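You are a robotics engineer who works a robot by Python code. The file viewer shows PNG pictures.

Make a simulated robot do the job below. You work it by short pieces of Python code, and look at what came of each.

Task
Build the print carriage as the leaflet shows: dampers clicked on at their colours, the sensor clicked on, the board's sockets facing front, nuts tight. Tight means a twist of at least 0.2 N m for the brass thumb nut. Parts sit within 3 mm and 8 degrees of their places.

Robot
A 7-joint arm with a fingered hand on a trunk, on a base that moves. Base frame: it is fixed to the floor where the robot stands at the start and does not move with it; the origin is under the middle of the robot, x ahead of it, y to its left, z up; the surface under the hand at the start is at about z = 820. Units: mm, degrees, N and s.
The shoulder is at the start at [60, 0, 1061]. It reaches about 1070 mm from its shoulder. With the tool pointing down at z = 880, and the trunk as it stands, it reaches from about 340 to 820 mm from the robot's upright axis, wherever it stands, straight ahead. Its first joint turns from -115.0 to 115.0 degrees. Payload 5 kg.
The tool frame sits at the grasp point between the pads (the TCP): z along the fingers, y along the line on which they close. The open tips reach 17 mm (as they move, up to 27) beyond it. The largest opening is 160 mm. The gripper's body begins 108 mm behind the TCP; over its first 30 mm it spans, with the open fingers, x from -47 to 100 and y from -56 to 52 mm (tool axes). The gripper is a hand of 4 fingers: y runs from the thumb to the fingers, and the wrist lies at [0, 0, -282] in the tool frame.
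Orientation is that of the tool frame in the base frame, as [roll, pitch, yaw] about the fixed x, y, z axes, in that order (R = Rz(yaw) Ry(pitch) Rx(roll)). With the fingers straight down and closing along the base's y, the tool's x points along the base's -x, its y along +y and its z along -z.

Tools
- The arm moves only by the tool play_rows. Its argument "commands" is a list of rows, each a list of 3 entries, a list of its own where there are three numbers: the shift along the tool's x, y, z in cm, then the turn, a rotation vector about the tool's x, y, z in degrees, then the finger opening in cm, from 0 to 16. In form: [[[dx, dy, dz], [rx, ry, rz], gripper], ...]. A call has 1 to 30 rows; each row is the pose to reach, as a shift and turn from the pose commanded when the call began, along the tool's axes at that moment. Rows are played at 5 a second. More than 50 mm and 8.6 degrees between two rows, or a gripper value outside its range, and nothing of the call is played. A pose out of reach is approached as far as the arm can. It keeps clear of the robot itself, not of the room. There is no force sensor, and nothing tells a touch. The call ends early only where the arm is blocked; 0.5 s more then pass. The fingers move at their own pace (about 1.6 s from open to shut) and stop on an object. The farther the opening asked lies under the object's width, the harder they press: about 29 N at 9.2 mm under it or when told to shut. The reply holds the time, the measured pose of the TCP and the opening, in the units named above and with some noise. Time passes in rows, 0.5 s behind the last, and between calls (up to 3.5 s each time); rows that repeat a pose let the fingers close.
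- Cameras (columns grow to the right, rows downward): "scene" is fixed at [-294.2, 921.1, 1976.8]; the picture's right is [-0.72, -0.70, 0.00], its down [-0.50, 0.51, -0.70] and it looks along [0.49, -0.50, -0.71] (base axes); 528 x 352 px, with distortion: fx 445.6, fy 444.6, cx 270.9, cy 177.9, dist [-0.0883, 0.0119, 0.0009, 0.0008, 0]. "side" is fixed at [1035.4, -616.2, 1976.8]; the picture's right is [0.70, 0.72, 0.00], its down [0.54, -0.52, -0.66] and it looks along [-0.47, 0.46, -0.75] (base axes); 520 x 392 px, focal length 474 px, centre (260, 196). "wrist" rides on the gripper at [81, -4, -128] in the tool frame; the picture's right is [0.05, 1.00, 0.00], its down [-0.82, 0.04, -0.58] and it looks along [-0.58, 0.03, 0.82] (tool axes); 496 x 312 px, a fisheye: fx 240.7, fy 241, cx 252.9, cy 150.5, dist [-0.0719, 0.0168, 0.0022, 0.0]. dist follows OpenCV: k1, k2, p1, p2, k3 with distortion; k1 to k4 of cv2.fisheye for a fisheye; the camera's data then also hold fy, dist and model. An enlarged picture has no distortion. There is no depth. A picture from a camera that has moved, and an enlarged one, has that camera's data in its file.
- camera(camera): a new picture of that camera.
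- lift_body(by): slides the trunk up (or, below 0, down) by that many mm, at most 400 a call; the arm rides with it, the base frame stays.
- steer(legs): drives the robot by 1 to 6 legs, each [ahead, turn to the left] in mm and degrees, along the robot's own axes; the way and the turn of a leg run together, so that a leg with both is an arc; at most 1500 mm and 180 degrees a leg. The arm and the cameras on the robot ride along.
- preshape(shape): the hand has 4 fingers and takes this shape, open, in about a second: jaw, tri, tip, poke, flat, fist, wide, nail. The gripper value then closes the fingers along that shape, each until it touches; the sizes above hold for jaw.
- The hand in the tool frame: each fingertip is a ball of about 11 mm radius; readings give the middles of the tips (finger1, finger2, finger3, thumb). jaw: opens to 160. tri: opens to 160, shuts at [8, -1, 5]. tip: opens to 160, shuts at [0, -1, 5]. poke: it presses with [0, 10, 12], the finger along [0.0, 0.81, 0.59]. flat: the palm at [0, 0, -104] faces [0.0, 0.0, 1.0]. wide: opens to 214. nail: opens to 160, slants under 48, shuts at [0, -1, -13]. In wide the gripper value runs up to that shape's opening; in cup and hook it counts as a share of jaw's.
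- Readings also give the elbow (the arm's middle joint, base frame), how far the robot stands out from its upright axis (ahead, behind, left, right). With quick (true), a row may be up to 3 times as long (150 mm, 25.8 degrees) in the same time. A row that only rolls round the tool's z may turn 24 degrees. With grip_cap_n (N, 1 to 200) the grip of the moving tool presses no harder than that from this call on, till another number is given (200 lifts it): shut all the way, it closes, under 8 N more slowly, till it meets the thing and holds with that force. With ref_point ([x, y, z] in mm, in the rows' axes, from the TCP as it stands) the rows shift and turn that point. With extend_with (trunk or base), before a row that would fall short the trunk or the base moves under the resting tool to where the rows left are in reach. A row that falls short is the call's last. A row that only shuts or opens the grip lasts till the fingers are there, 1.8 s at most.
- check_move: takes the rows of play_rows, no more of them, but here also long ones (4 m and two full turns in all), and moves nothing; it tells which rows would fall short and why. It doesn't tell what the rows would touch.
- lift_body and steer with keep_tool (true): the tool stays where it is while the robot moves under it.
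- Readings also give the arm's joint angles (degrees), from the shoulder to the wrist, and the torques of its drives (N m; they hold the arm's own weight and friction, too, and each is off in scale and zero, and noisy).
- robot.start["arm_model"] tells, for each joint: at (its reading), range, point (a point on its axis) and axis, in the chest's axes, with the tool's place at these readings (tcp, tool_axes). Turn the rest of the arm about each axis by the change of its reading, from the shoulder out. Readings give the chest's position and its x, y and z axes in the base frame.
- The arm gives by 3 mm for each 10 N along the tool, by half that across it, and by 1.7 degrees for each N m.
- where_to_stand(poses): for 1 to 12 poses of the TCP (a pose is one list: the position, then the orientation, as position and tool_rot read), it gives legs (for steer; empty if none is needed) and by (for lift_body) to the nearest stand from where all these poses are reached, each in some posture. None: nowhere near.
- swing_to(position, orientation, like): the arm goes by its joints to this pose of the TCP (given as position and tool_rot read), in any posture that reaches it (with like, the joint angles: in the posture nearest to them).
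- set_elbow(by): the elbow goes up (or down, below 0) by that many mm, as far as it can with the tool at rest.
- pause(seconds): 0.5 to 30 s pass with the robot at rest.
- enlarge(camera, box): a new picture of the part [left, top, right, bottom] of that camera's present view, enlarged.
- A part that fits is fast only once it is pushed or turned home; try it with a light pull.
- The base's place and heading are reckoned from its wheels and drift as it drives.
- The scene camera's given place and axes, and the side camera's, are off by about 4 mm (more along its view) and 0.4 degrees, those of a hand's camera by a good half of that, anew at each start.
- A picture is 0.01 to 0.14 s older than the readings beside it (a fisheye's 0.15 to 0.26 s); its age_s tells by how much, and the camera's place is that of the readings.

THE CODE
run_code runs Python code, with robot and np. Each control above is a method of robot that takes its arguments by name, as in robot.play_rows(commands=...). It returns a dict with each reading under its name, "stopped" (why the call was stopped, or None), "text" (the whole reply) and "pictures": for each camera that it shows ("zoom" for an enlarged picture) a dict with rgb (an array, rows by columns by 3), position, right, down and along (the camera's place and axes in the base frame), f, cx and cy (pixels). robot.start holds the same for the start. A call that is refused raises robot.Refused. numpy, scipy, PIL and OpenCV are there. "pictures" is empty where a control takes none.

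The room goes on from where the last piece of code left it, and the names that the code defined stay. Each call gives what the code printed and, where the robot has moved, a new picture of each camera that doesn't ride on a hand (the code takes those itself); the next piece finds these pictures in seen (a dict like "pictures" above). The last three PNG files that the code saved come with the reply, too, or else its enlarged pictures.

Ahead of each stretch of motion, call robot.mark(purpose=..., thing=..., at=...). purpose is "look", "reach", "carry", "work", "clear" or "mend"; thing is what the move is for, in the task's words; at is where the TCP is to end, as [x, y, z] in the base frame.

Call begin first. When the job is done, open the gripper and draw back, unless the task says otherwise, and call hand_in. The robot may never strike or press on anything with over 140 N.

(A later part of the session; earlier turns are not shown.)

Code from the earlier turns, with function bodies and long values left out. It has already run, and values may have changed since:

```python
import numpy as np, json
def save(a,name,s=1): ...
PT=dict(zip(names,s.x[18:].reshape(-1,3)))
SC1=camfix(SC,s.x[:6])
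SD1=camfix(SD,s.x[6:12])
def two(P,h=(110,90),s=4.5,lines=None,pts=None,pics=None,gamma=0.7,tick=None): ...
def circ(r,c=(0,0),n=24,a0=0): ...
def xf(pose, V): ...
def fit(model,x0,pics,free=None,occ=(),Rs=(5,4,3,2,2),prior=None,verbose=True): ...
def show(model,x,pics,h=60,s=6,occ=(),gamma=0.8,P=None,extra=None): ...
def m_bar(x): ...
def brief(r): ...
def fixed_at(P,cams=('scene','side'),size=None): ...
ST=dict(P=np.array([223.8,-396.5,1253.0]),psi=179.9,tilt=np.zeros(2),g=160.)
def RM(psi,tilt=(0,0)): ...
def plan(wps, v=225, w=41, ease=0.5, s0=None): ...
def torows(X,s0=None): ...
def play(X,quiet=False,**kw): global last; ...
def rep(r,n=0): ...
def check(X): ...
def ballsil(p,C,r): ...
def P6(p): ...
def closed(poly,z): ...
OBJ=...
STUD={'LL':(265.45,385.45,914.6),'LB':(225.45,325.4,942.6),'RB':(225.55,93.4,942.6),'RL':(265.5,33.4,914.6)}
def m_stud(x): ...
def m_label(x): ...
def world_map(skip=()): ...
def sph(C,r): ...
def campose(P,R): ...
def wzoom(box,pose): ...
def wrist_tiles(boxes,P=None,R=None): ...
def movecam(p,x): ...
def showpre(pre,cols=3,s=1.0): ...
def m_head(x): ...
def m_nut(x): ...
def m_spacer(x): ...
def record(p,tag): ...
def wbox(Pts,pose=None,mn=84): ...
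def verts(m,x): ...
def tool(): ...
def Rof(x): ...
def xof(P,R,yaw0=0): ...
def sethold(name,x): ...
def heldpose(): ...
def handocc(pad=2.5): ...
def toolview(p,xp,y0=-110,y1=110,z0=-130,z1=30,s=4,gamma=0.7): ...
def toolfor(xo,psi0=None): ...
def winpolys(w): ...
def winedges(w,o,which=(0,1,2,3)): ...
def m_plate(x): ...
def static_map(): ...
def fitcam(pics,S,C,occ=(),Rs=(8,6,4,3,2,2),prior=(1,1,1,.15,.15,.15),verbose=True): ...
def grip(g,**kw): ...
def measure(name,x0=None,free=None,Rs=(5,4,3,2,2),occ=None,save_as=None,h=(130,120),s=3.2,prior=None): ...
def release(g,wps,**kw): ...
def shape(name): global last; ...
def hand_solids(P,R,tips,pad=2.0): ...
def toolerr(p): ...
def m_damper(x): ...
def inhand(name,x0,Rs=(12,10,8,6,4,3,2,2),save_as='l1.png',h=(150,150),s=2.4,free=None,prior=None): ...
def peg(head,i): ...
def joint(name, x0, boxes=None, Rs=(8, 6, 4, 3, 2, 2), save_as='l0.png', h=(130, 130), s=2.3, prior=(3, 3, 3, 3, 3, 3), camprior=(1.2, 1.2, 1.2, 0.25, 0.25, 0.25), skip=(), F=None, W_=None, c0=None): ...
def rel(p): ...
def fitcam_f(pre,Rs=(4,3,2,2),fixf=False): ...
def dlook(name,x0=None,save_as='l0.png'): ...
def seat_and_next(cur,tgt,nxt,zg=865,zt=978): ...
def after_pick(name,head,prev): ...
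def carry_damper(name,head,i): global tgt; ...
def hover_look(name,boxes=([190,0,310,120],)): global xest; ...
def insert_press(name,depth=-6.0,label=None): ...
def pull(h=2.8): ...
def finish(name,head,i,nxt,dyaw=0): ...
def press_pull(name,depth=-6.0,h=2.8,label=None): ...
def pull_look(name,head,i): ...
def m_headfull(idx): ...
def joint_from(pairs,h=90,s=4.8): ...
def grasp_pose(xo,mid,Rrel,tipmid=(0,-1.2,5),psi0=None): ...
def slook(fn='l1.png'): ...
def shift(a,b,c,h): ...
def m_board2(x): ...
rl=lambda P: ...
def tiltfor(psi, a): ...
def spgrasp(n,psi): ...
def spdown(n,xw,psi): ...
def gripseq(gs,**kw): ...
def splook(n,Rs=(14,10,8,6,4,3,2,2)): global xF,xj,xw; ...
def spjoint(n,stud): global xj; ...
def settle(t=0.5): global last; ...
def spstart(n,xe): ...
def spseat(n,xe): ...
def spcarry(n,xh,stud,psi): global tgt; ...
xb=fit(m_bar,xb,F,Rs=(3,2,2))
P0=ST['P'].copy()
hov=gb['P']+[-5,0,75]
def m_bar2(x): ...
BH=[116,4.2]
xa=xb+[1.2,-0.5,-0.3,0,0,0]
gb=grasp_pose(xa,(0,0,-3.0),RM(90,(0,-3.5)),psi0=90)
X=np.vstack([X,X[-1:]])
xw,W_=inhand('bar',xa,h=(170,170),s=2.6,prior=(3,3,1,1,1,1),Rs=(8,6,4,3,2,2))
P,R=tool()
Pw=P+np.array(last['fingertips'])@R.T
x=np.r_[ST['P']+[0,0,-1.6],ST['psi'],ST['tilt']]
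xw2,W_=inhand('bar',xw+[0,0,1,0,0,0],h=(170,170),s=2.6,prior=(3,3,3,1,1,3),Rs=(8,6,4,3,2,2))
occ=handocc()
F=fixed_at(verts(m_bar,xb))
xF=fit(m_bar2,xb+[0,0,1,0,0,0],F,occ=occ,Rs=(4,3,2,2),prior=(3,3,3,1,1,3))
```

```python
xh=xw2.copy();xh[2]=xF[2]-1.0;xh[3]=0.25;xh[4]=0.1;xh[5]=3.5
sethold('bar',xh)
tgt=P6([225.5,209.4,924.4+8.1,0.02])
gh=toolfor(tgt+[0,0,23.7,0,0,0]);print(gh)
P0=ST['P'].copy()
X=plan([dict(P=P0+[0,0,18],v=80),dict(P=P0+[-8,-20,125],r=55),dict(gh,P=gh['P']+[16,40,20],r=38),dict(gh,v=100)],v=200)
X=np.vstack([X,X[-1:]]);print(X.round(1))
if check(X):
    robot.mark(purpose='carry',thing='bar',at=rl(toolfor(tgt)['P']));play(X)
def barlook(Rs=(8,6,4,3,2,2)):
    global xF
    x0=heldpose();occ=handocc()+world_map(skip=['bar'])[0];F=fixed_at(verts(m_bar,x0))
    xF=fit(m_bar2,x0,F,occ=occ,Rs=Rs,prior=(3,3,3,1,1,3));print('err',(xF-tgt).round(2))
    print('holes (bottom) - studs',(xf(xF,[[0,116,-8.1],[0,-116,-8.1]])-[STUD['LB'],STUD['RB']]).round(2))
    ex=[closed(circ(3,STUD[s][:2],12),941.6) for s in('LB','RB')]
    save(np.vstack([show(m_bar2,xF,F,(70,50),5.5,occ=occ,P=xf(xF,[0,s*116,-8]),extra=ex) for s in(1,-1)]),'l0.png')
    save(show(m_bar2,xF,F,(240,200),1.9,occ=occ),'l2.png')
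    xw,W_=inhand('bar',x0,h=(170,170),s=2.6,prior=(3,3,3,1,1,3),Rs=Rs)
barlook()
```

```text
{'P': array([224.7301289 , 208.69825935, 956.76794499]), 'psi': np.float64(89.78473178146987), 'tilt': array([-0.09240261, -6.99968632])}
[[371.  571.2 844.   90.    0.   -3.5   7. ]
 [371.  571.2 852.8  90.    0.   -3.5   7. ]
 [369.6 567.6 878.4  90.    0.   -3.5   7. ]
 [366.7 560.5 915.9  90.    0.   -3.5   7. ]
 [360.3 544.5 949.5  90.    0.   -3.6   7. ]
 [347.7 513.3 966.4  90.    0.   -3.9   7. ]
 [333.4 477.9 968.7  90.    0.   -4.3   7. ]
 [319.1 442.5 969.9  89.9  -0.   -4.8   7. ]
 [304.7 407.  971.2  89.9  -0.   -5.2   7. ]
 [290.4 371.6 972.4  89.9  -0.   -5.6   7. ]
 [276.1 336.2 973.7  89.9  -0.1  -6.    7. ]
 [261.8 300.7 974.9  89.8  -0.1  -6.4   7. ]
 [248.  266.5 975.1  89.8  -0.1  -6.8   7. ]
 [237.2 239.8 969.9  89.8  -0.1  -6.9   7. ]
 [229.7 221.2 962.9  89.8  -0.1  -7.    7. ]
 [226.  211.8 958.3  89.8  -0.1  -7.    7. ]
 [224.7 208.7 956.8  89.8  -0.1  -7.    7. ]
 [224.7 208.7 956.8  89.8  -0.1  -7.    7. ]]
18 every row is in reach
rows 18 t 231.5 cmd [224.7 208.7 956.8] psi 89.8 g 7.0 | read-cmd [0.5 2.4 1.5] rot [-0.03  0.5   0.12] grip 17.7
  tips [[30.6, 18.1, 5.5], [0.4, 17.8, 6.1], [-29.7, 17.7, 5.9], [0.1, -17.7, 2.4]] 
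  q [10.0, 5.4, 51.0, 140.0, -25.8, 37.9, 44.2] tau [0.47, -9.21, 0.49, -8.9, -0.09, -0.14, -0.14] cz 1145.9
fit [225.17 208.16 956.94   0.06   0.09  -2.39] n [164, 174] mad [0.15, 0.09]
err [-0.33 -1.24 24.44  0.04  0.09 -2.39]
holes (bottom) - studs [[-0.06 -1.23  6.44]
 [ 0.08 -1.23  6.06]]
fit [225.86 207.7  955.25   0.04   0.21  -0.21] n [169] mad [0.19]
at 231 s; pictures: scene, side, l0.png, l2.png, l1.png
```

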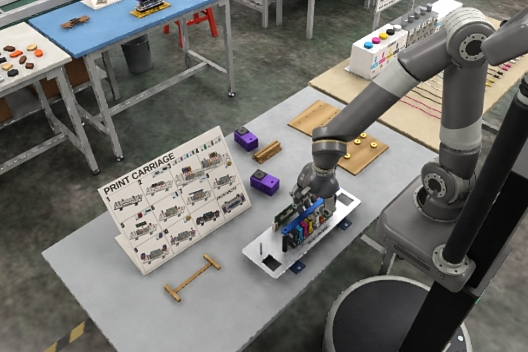

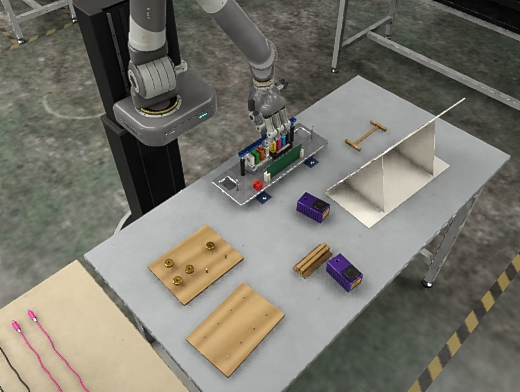

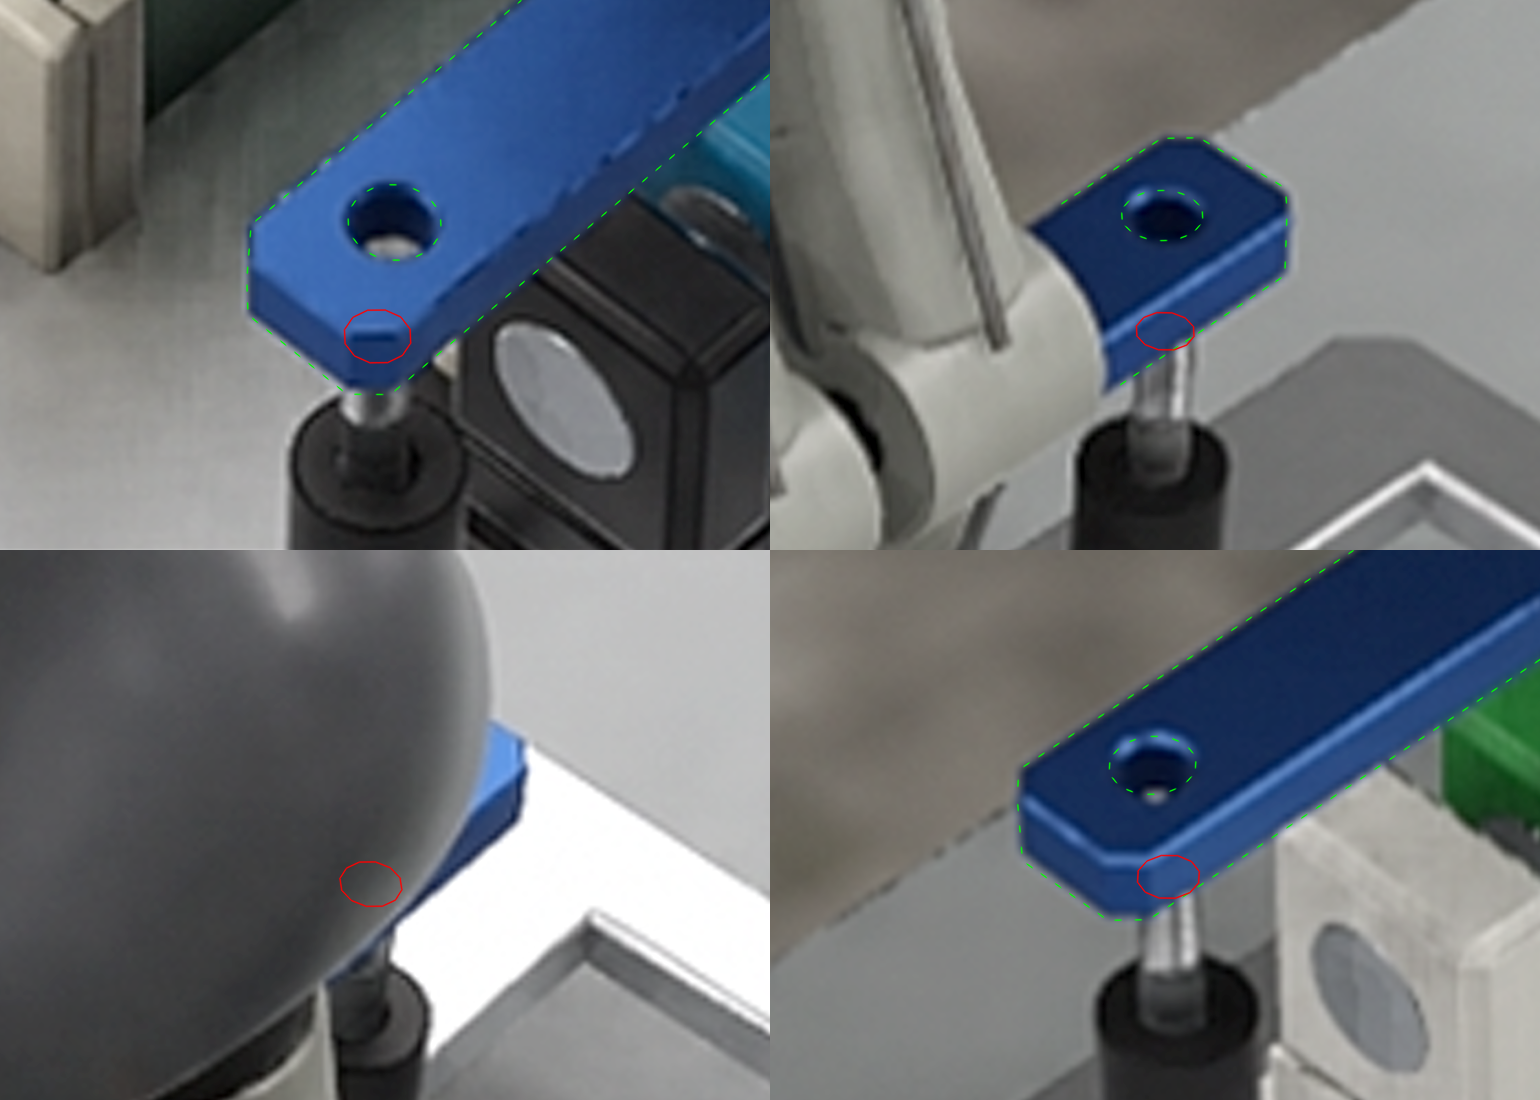

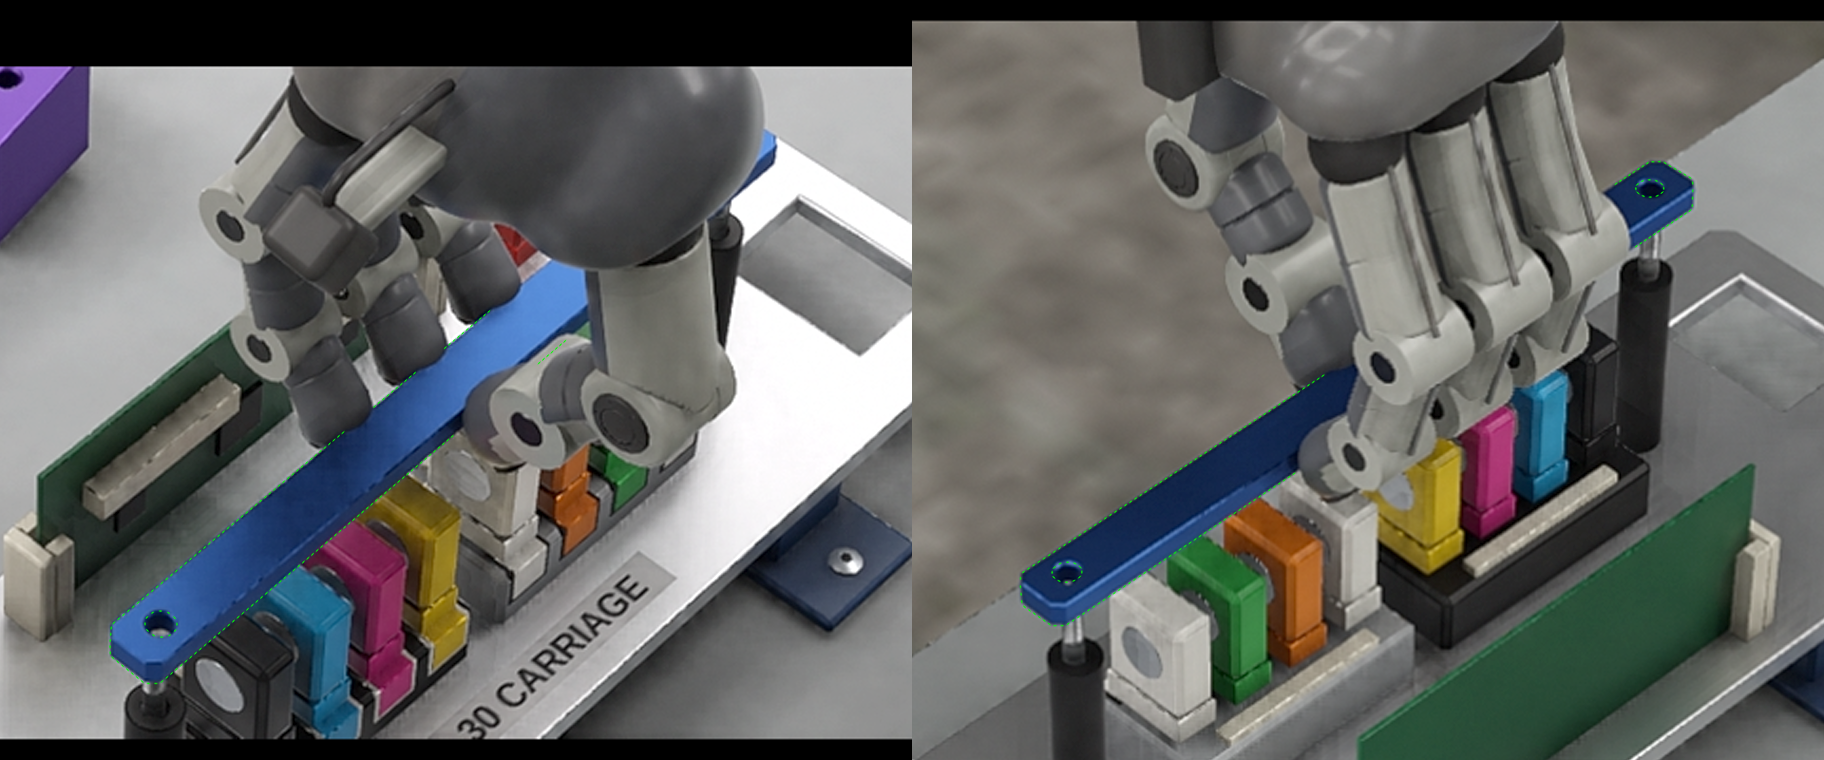

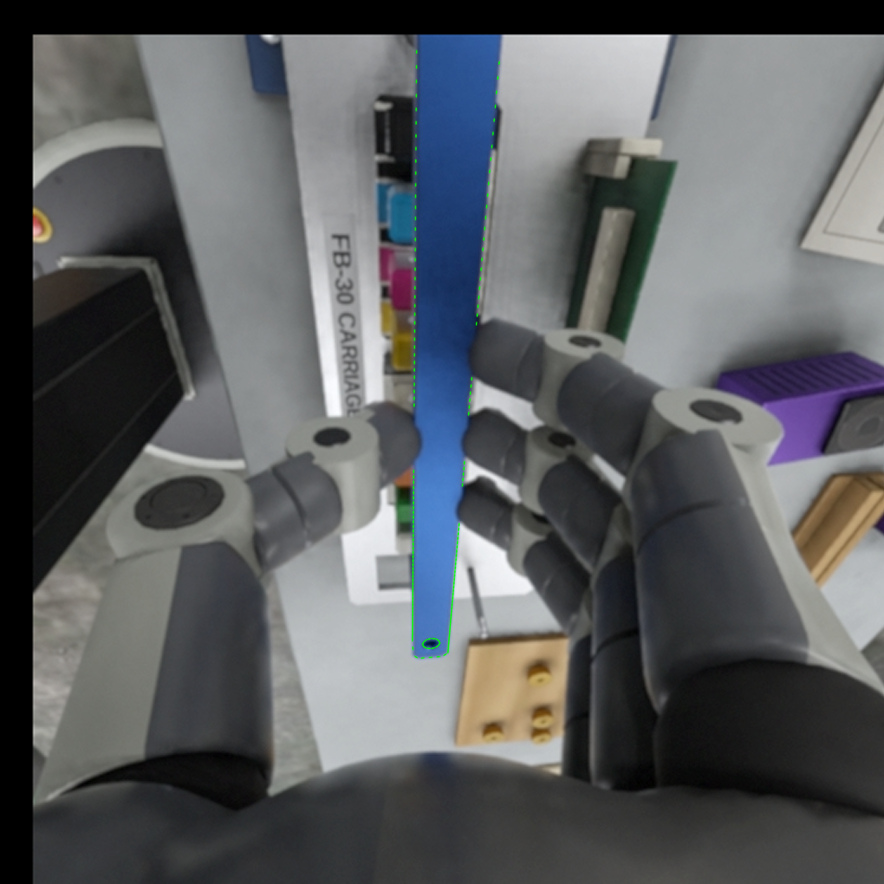

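```python
xe=xF.copy();xe[5]=-1.0;xe[1]+=0.15;sethold('bar',xe)
X=plan([dict(toolfor(tgt+[0,0,20.5,0,0,0]),v=20,r=1.2),dict(toolfor(tgt+[0,0,12.5,0,0,0]),v=20)],ease=0.2);X=np.vstack([X,X[-1:]])
if check(X): play(X)
barlook(Rs=(6,4,3,2,2))
```

```text
6 every row is in reach
rows 6 t 232.9 cmd [225.1 209.8 944.8] psi 89.8 g 7.0 | read-cmd [-1.9  0.9  1.9] rot [0.16 0.1  0.15] grip 17.4
  tips [[30.6, 18.1, 5.5], [0.4, 17.8, 6.1], [-29.7, 17.7, 5.9], [0.1, -17.7, 2.4]] 
  q [8.4, 8.2, 49.7, 139.9, -29.1, 36.9, 47.8] tau [-0.26, -9.55, 0.53, -8.45, -0.2, -0.29, -0.03] cz 1145.9
fit [224.97 208.99 945.24   0.01   0.16  -1.06] n [168, 173] mad [0.16, 0.13]
err [-0.53 -0.41 12.74 -0.01  0.16 -1.06]
holes (bottom) - studs [[-0.35 -0.39 -5.13]
 [-0.41 -0.39 -5.78]]
fit [226.15 209.43 943.81  -0.05   0.14   1.1 ] n [170] mad [0.15]
at 233 s; pictures: scene, side, l0.png, l2.png, l1.png
```

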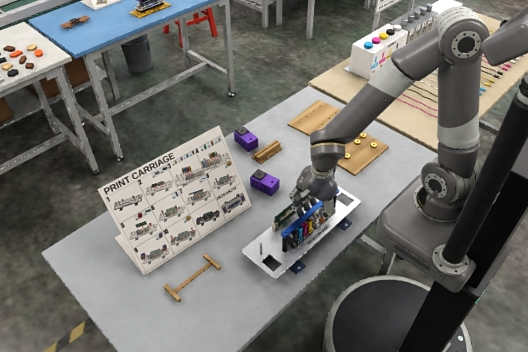

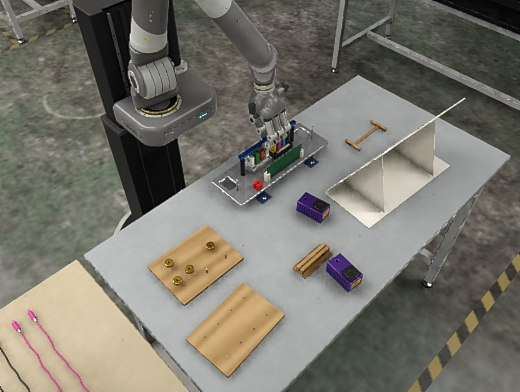

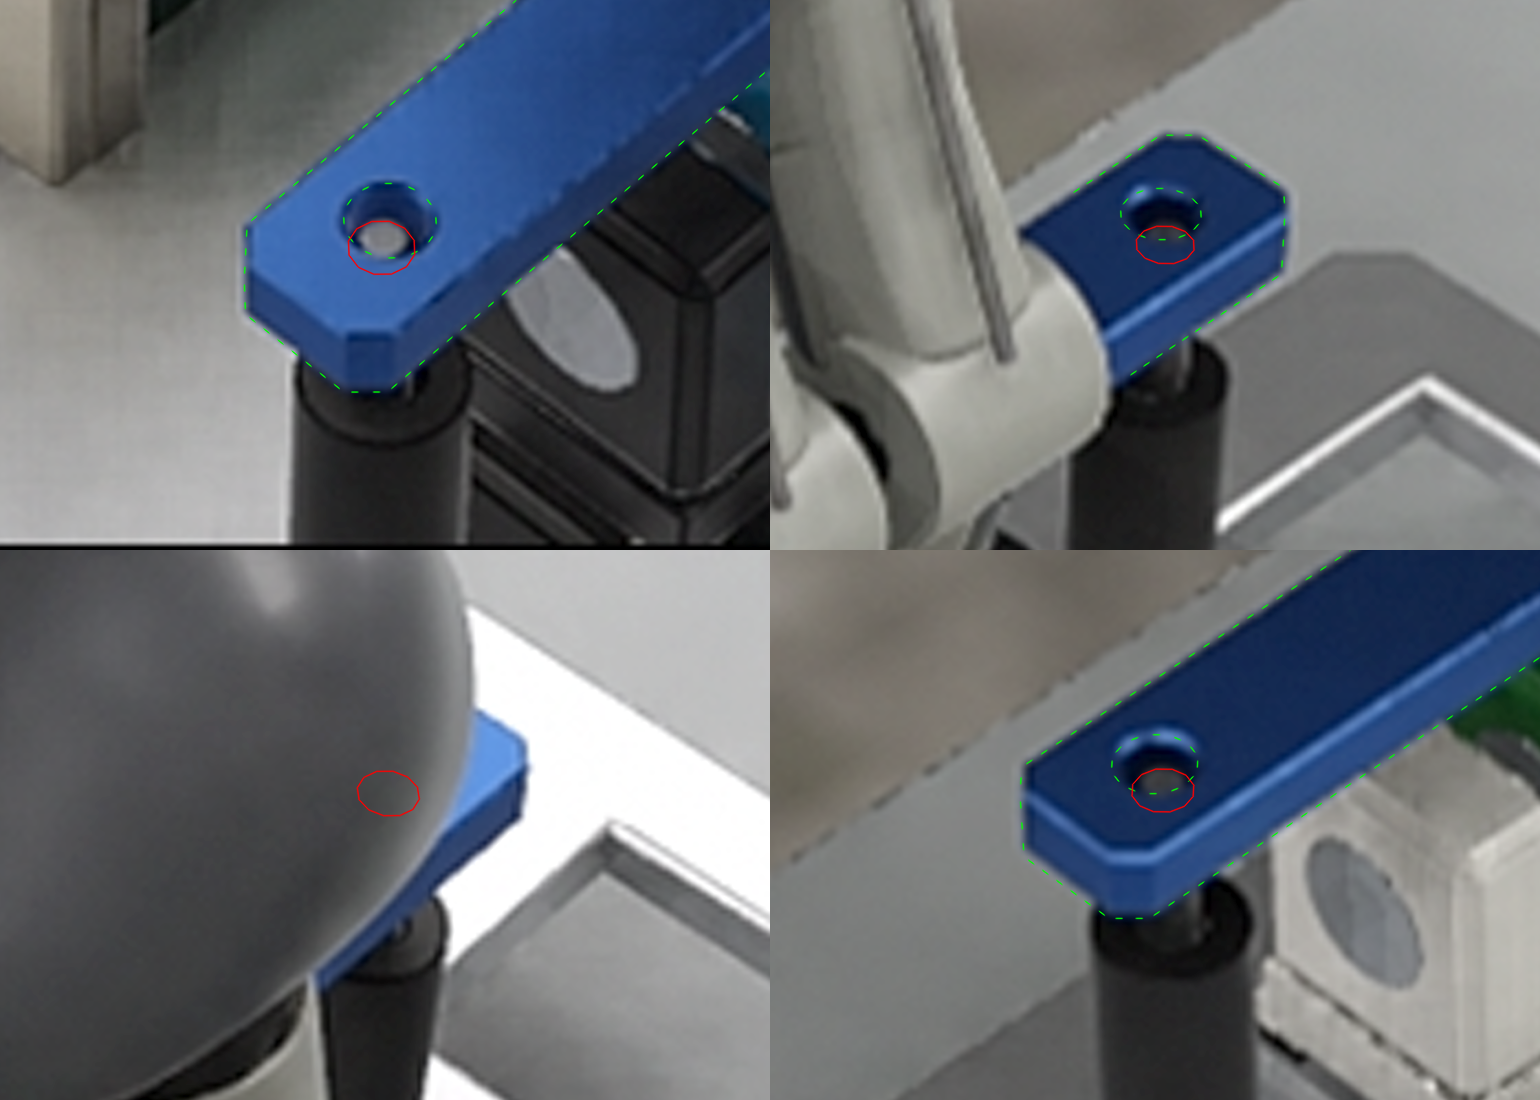

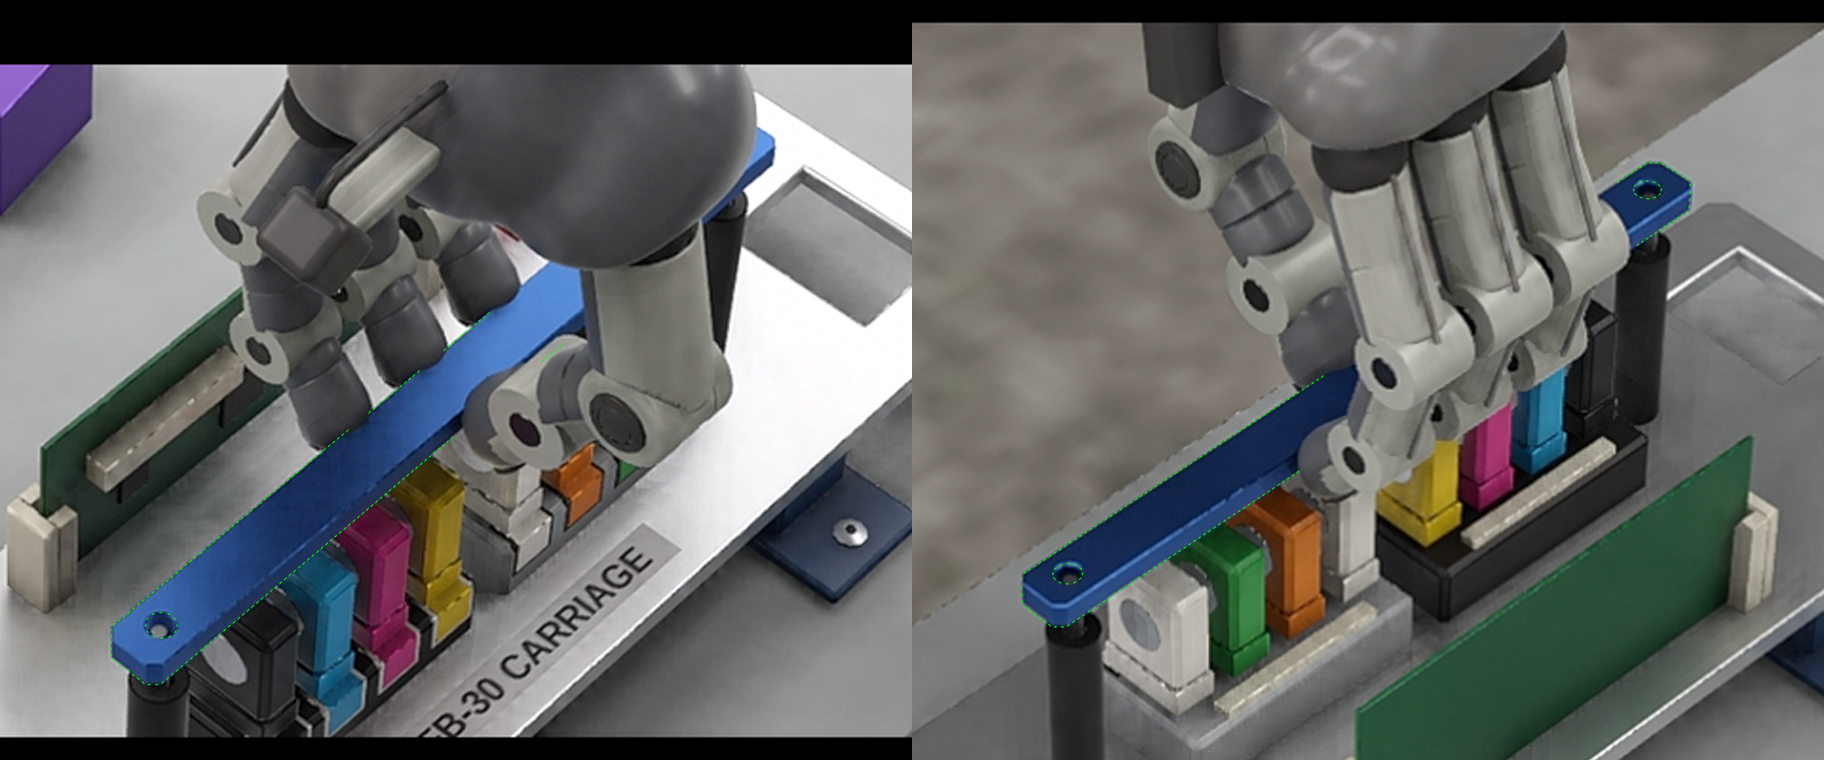

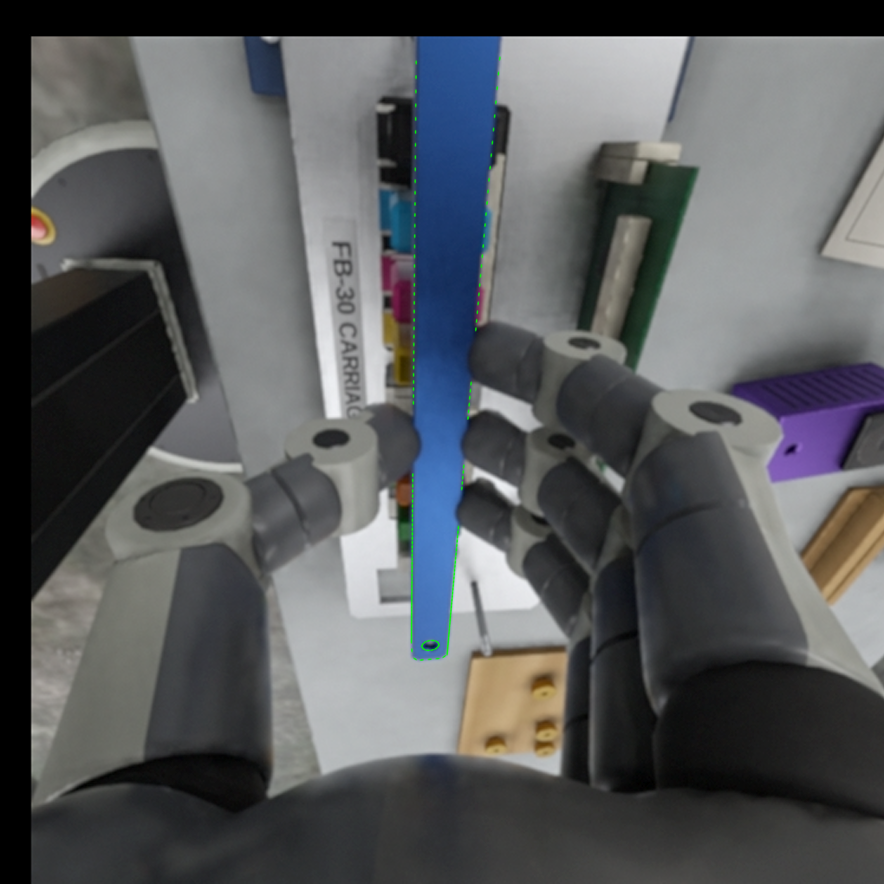

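```python
xe=heldpose();xe[2]=xF[2];sethold('bar',xe)
X=plan([dict(toolfor(tgt+[0,0,3.0,0,0,0]),v=20)],ease=0.2)
if check(X): play(X)
barlook(Rs=(6,4,3,2,2))
print({k:PT[k].round(1) for k in('nt1','nt2','nt3','nt4')})
ims=[]
for n in 'ABCD':
    x=OBJ['nut'+n][1];F=fixed_at(verts(m_nut,x));x=fit(m_nut,x,F,free=[0,1,2],Rs=(3,2,2));OBJ['nut'+n]=(m_nut,x)
    ims.append(two(x[:3]-[0,0,6],(32,32),7,pics=F,tick=0))
save(np.vstack([np.hstack(ims[:2]),np.hstack(ims[2:])]),'l1.png')
```

```text
4 every row is in reach
rows 4 t 234.1 cmd [225.1 209.8 935.1] psi 89.8 g 7.0 | read-cmd [0.  1.2 0.4] rot [ 0.17  0.1  -0.05] grip 17.6
  tips [[30.6, 18.1, 5.5], [0.4, 17.8, 6.1], [-29.7, 17.7, 5.9], [0.1, -17.7, 2.4]] 
  q [9.4, 10.6, 51.0, 140.3, -33.4, 35.7, 52.5] tau [0.42, -10.56, 1.22, -6.96, -0.05, -0.09, -0.14] cz 1145.9
fit [225.34 208.87 935.63  -0.06   0.22  -1.7 ] n [163, 171] mad [0.12, 0.09]
err [-0.16 -0.53  3.13 -0.08  0.22 -1.7 ]
holes (bottom) - studs [[  0.24  -0.5  -14.63]
 [ -0.09  -0.5  -15.52]]
fit [225.8  209.41 934.87  -0.08   0.55  -0.1 ] n [174] mad [0.19]
{'nt1': array([ 450.9, -112.2,  829.7]), 'nt2': array([ 450.6, -331.6,  829.7]), 'nt3': array([ 280.9, -331.4,  829.7]), 'nt4': array([ 281.4, -111.4,  829.7])}
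fit [ 358.01 -160.35  844.3     0.      0.      0.  ] n [37, 54] mad [0.22, 0.37]
fit [ 378.36 -253.96  844.12    0.      0.      0.  ] n [40, 60] mad [0.22, 0.44]
fit [ 385.14 -301.11  844.26    0.      0.      0.  ] n [40, 64] mad [0.39, 0.5]
fit [ 321.88 -282.97  844.26    0.      0.      0.  ] n [40, 58] mad [0.27, 0.44]
at 234 s; pictures: scene, side, l0.png, l2.png, l1.png
```

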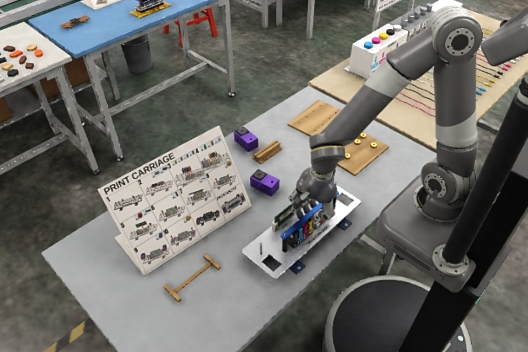

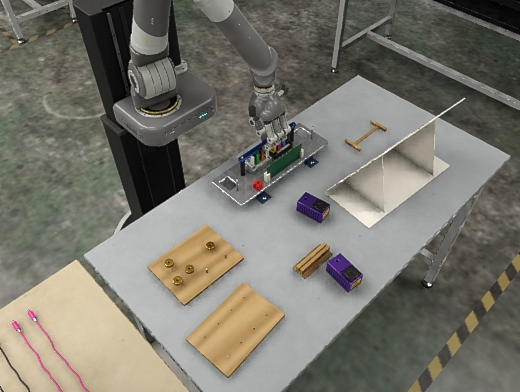

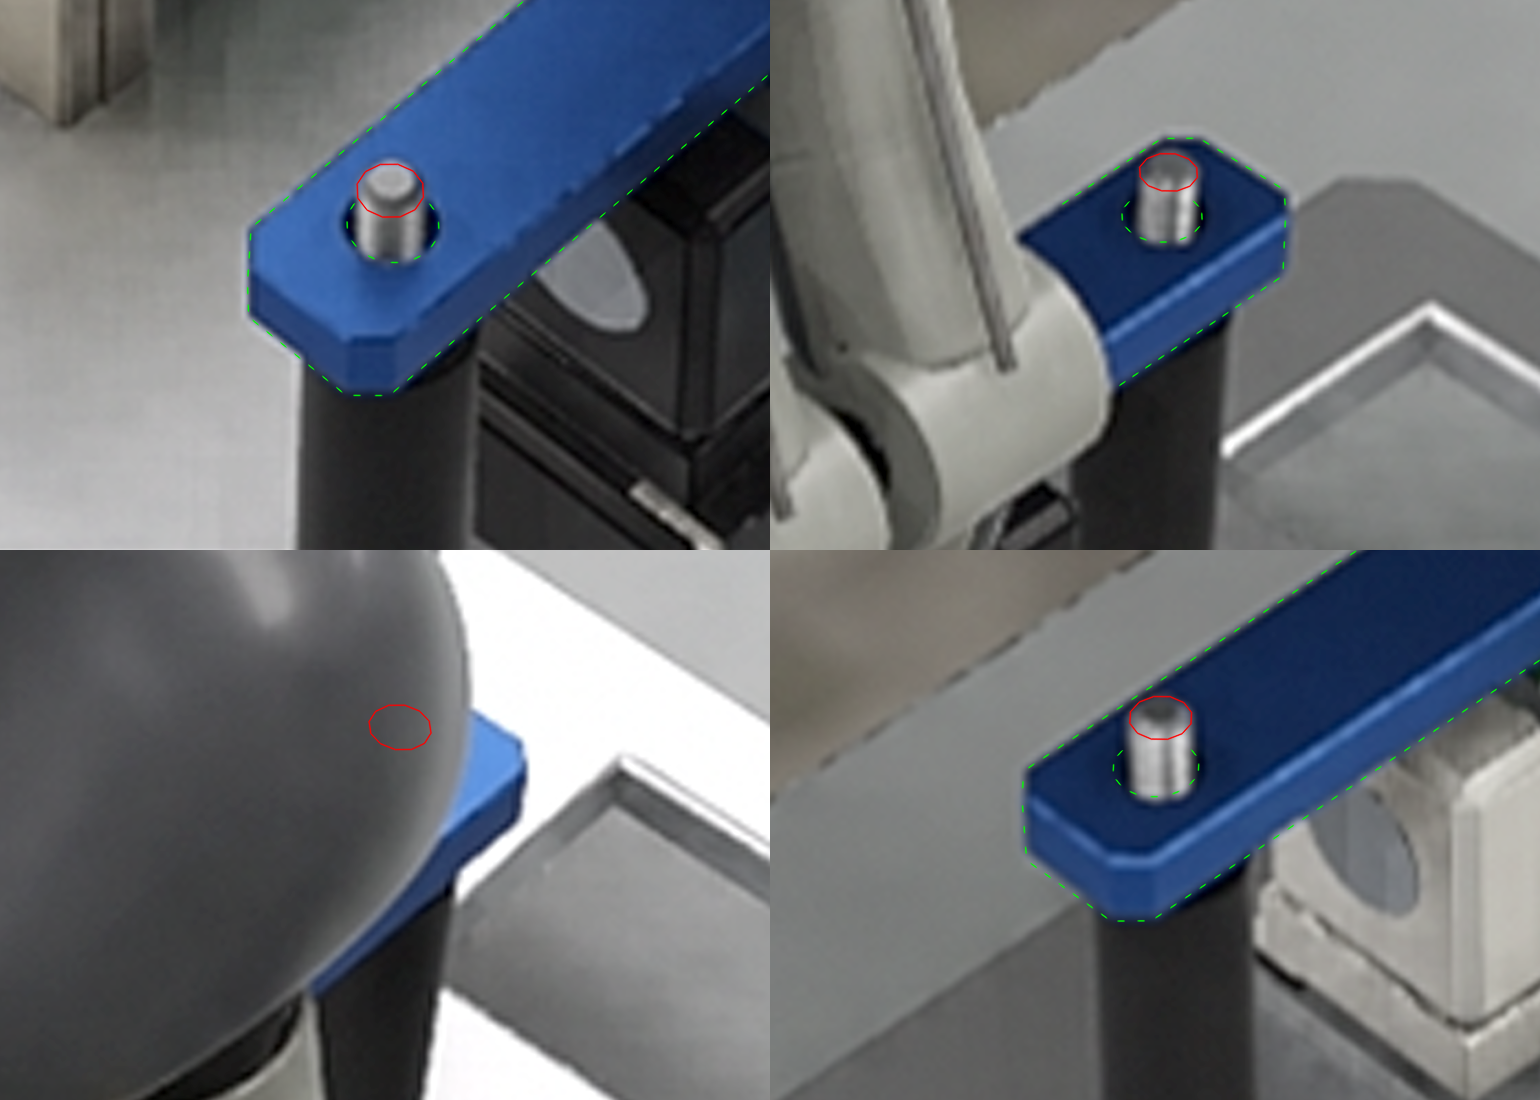

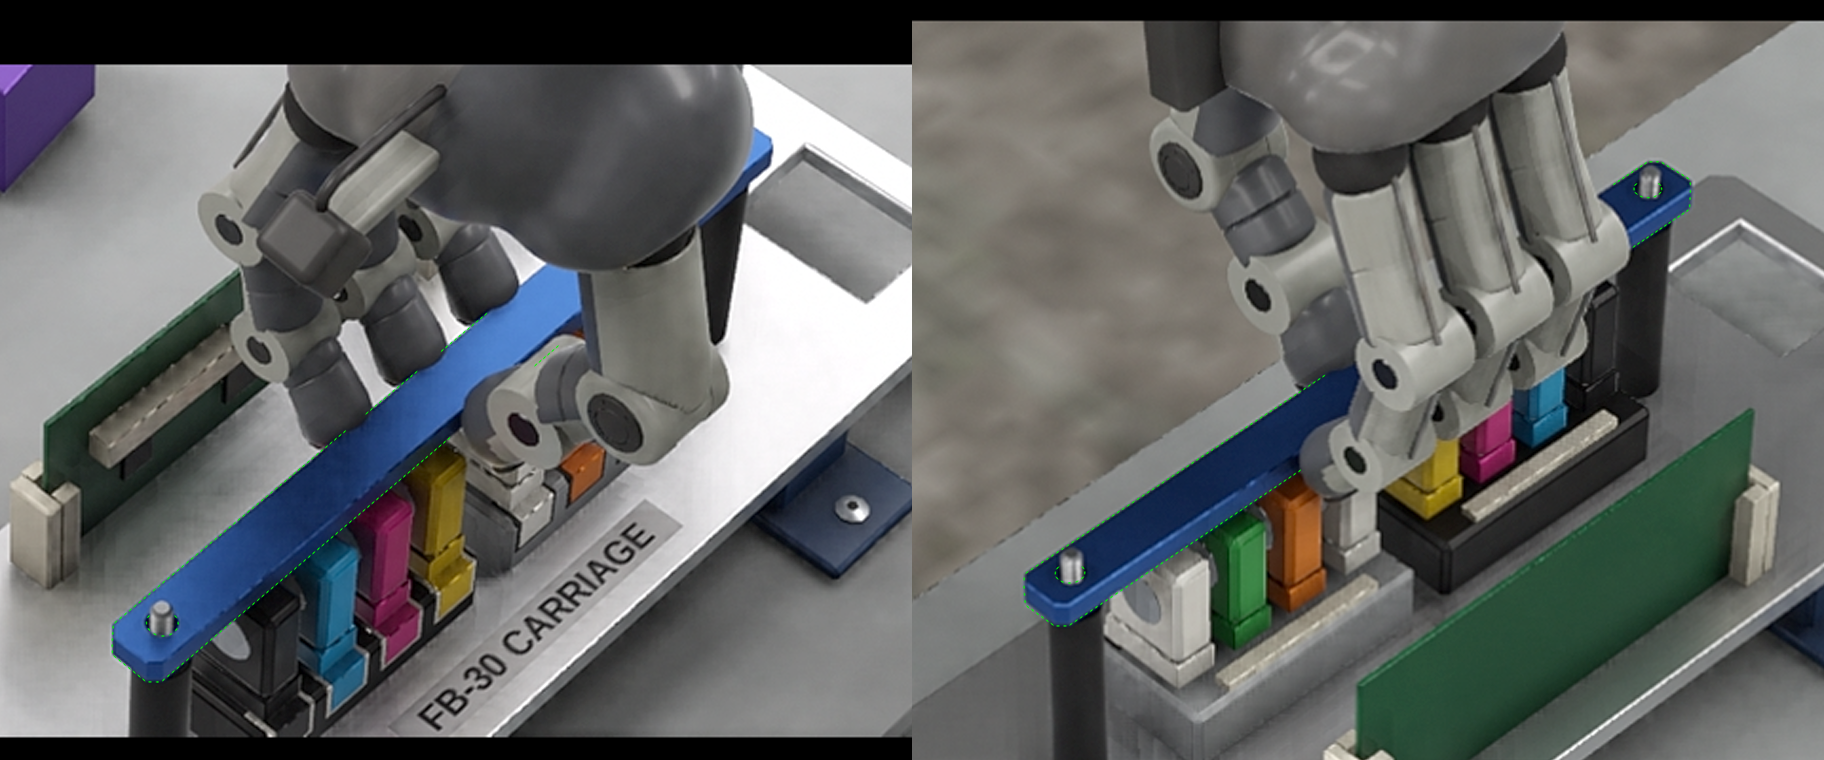

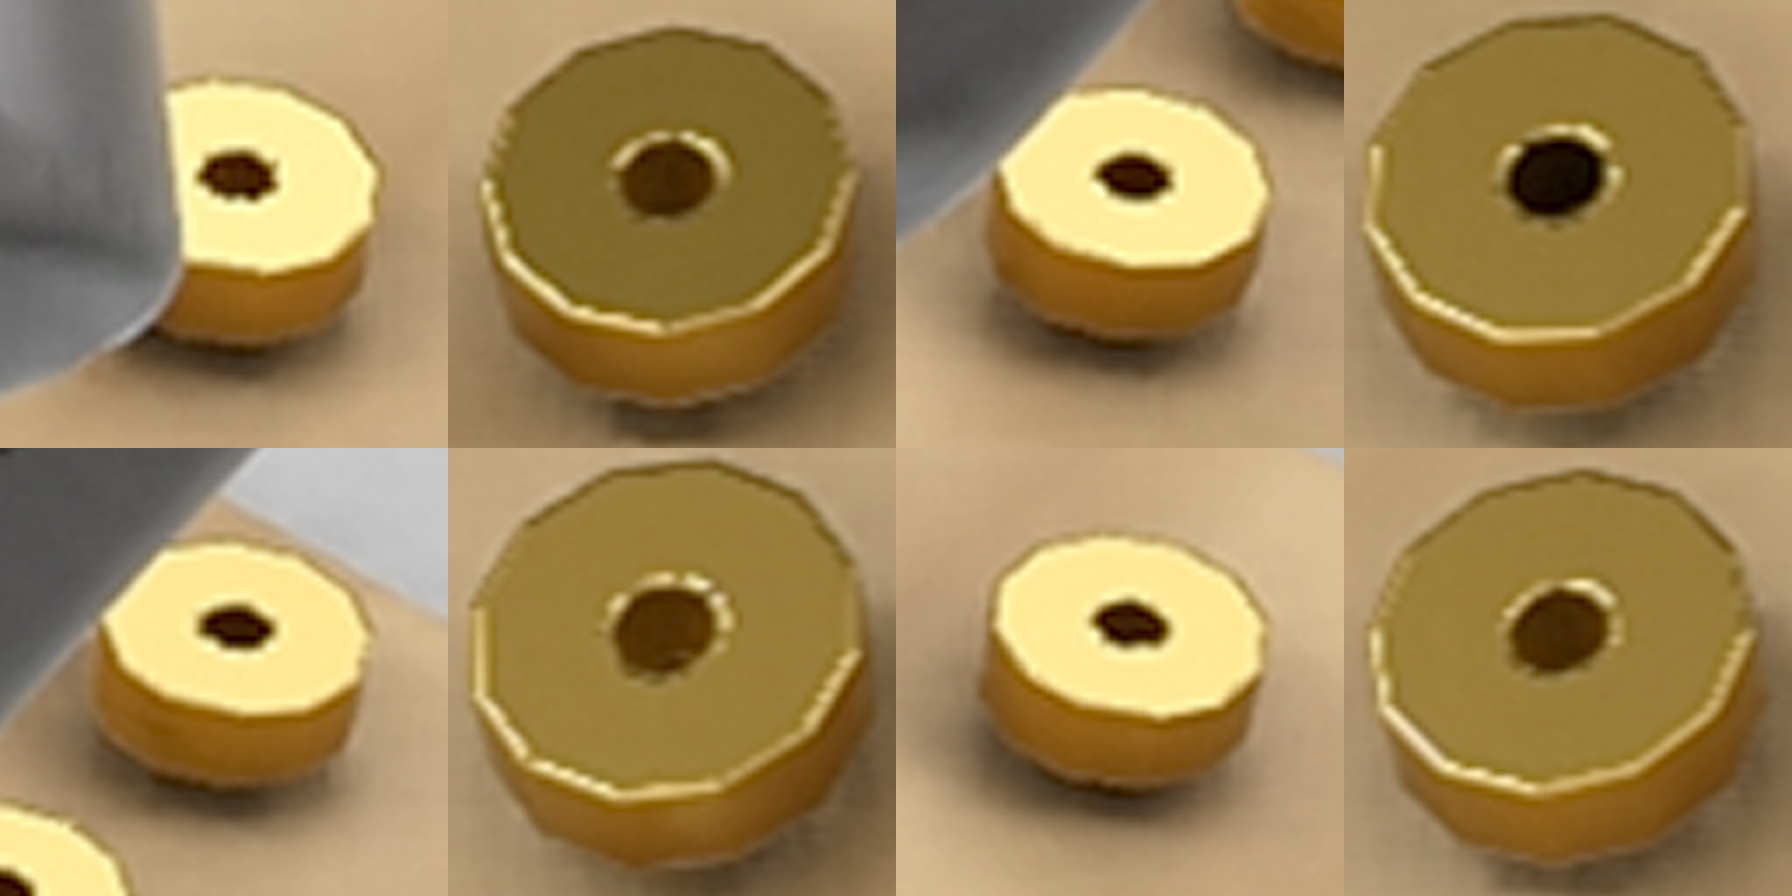

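```python
def m_nut12(x):
    r,t=x[6:8] if len(x)>6 else NN
    a=np.radians(15+30*np.arange(12));ring=lambda rr_,z:np.c_[rr_*np.cos(a),rr_*np.sin(a),np.full(12,z)]
    return [xf(x[:6],np.vstack([ring(r-.5,0),ring(r,-.5),ring(r,-t+.5),ring(r-.5,-t)]))],[xf(x[:6],closed(circ(3.3,n=10),-0.3))]
NN=[12.9,8.6]
def m_nuttop(x):
    a=np.radians(15+30*np.arange(13));return [],[xf(x[:6],np.c_[12.7*np.cos(a),12.7*np.sin(a),np.full(13,-.2)])]
for n in 'ABCD':
    x=OBJ['nut'+n][1].copy();F=[SC1,SD1];best=None
    ys=[]
    for y0 in(0,10,20):
        x[3]=y0;ys.append(fit(m_nut12,x,F,free=[0,1,2,3],Rs=(2,2,1.5,1.5),verbose=False))
    print(n,[np.round(y[:4],1) for y in ys])
    a=np.angle(np.mean([np.exp(1j*np.radians(y[3]*12)) for y in ys]));x=ys[0].copy();x[3]=np.degrees(a)/12
    x=fit(m_nut12,x,F,free=[0,1,2,3],Rs=(2,1.5,1.5));OBJ['nut'+n]=(m_nut12,x)
save(np.vstack([np.hstack([show(m_nut12,OBJ['nut'+n][1],F,32,7) for n in r_]) for r_ in('AB','CD')]),'l1.png')
```

```text
A [array([ 357.8, -160.2,  844.4,    0.2]), array([ 357.8, -160.2,  844.4,    2.3]), array([ 357.8, -160.1,  844.4,   26.5])]
fit [ 357.78 -160.16  844.41    0.18    0.      0.  ] n [36, 46] mad [0.36, 0.35]
B [array([ 378.1, -253.8,  844.3,   -5.7]), array([ 378.1, -253.8,  844.3,   14.3]), array([ 378.1, -253.9,  844.3,   19.2])]
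fit [ 378.09 -253.88  844.36  -10.89    0.      0.  ] n [33, 49] mad [0.35, 0.31]
C [array([ 384.8, -300.9,  844.3,   -6. ]), array([ 384.9, -300.9,  844.2,   14.4]), array([ 384.8, -300.9,  844.3,   21.3])]
fit [ 384.84 -300.92  844.29   -8.7     0.      0.  ] n [34, 47] mad [0.33, 0.32]
D [array([ 321.9, -283. ,  843.8,    0.5]), array([ 321.6, -282.7,  844.3,    5.8]), array([ 321.6, -282.8,  844.2,   23.7])]
fit [ 321.89 -283.03  843.81    0.09    0.      0.  ] n [36, 52] mad [0.36, 0.69]
at 234 s; pictures: l1.png
```

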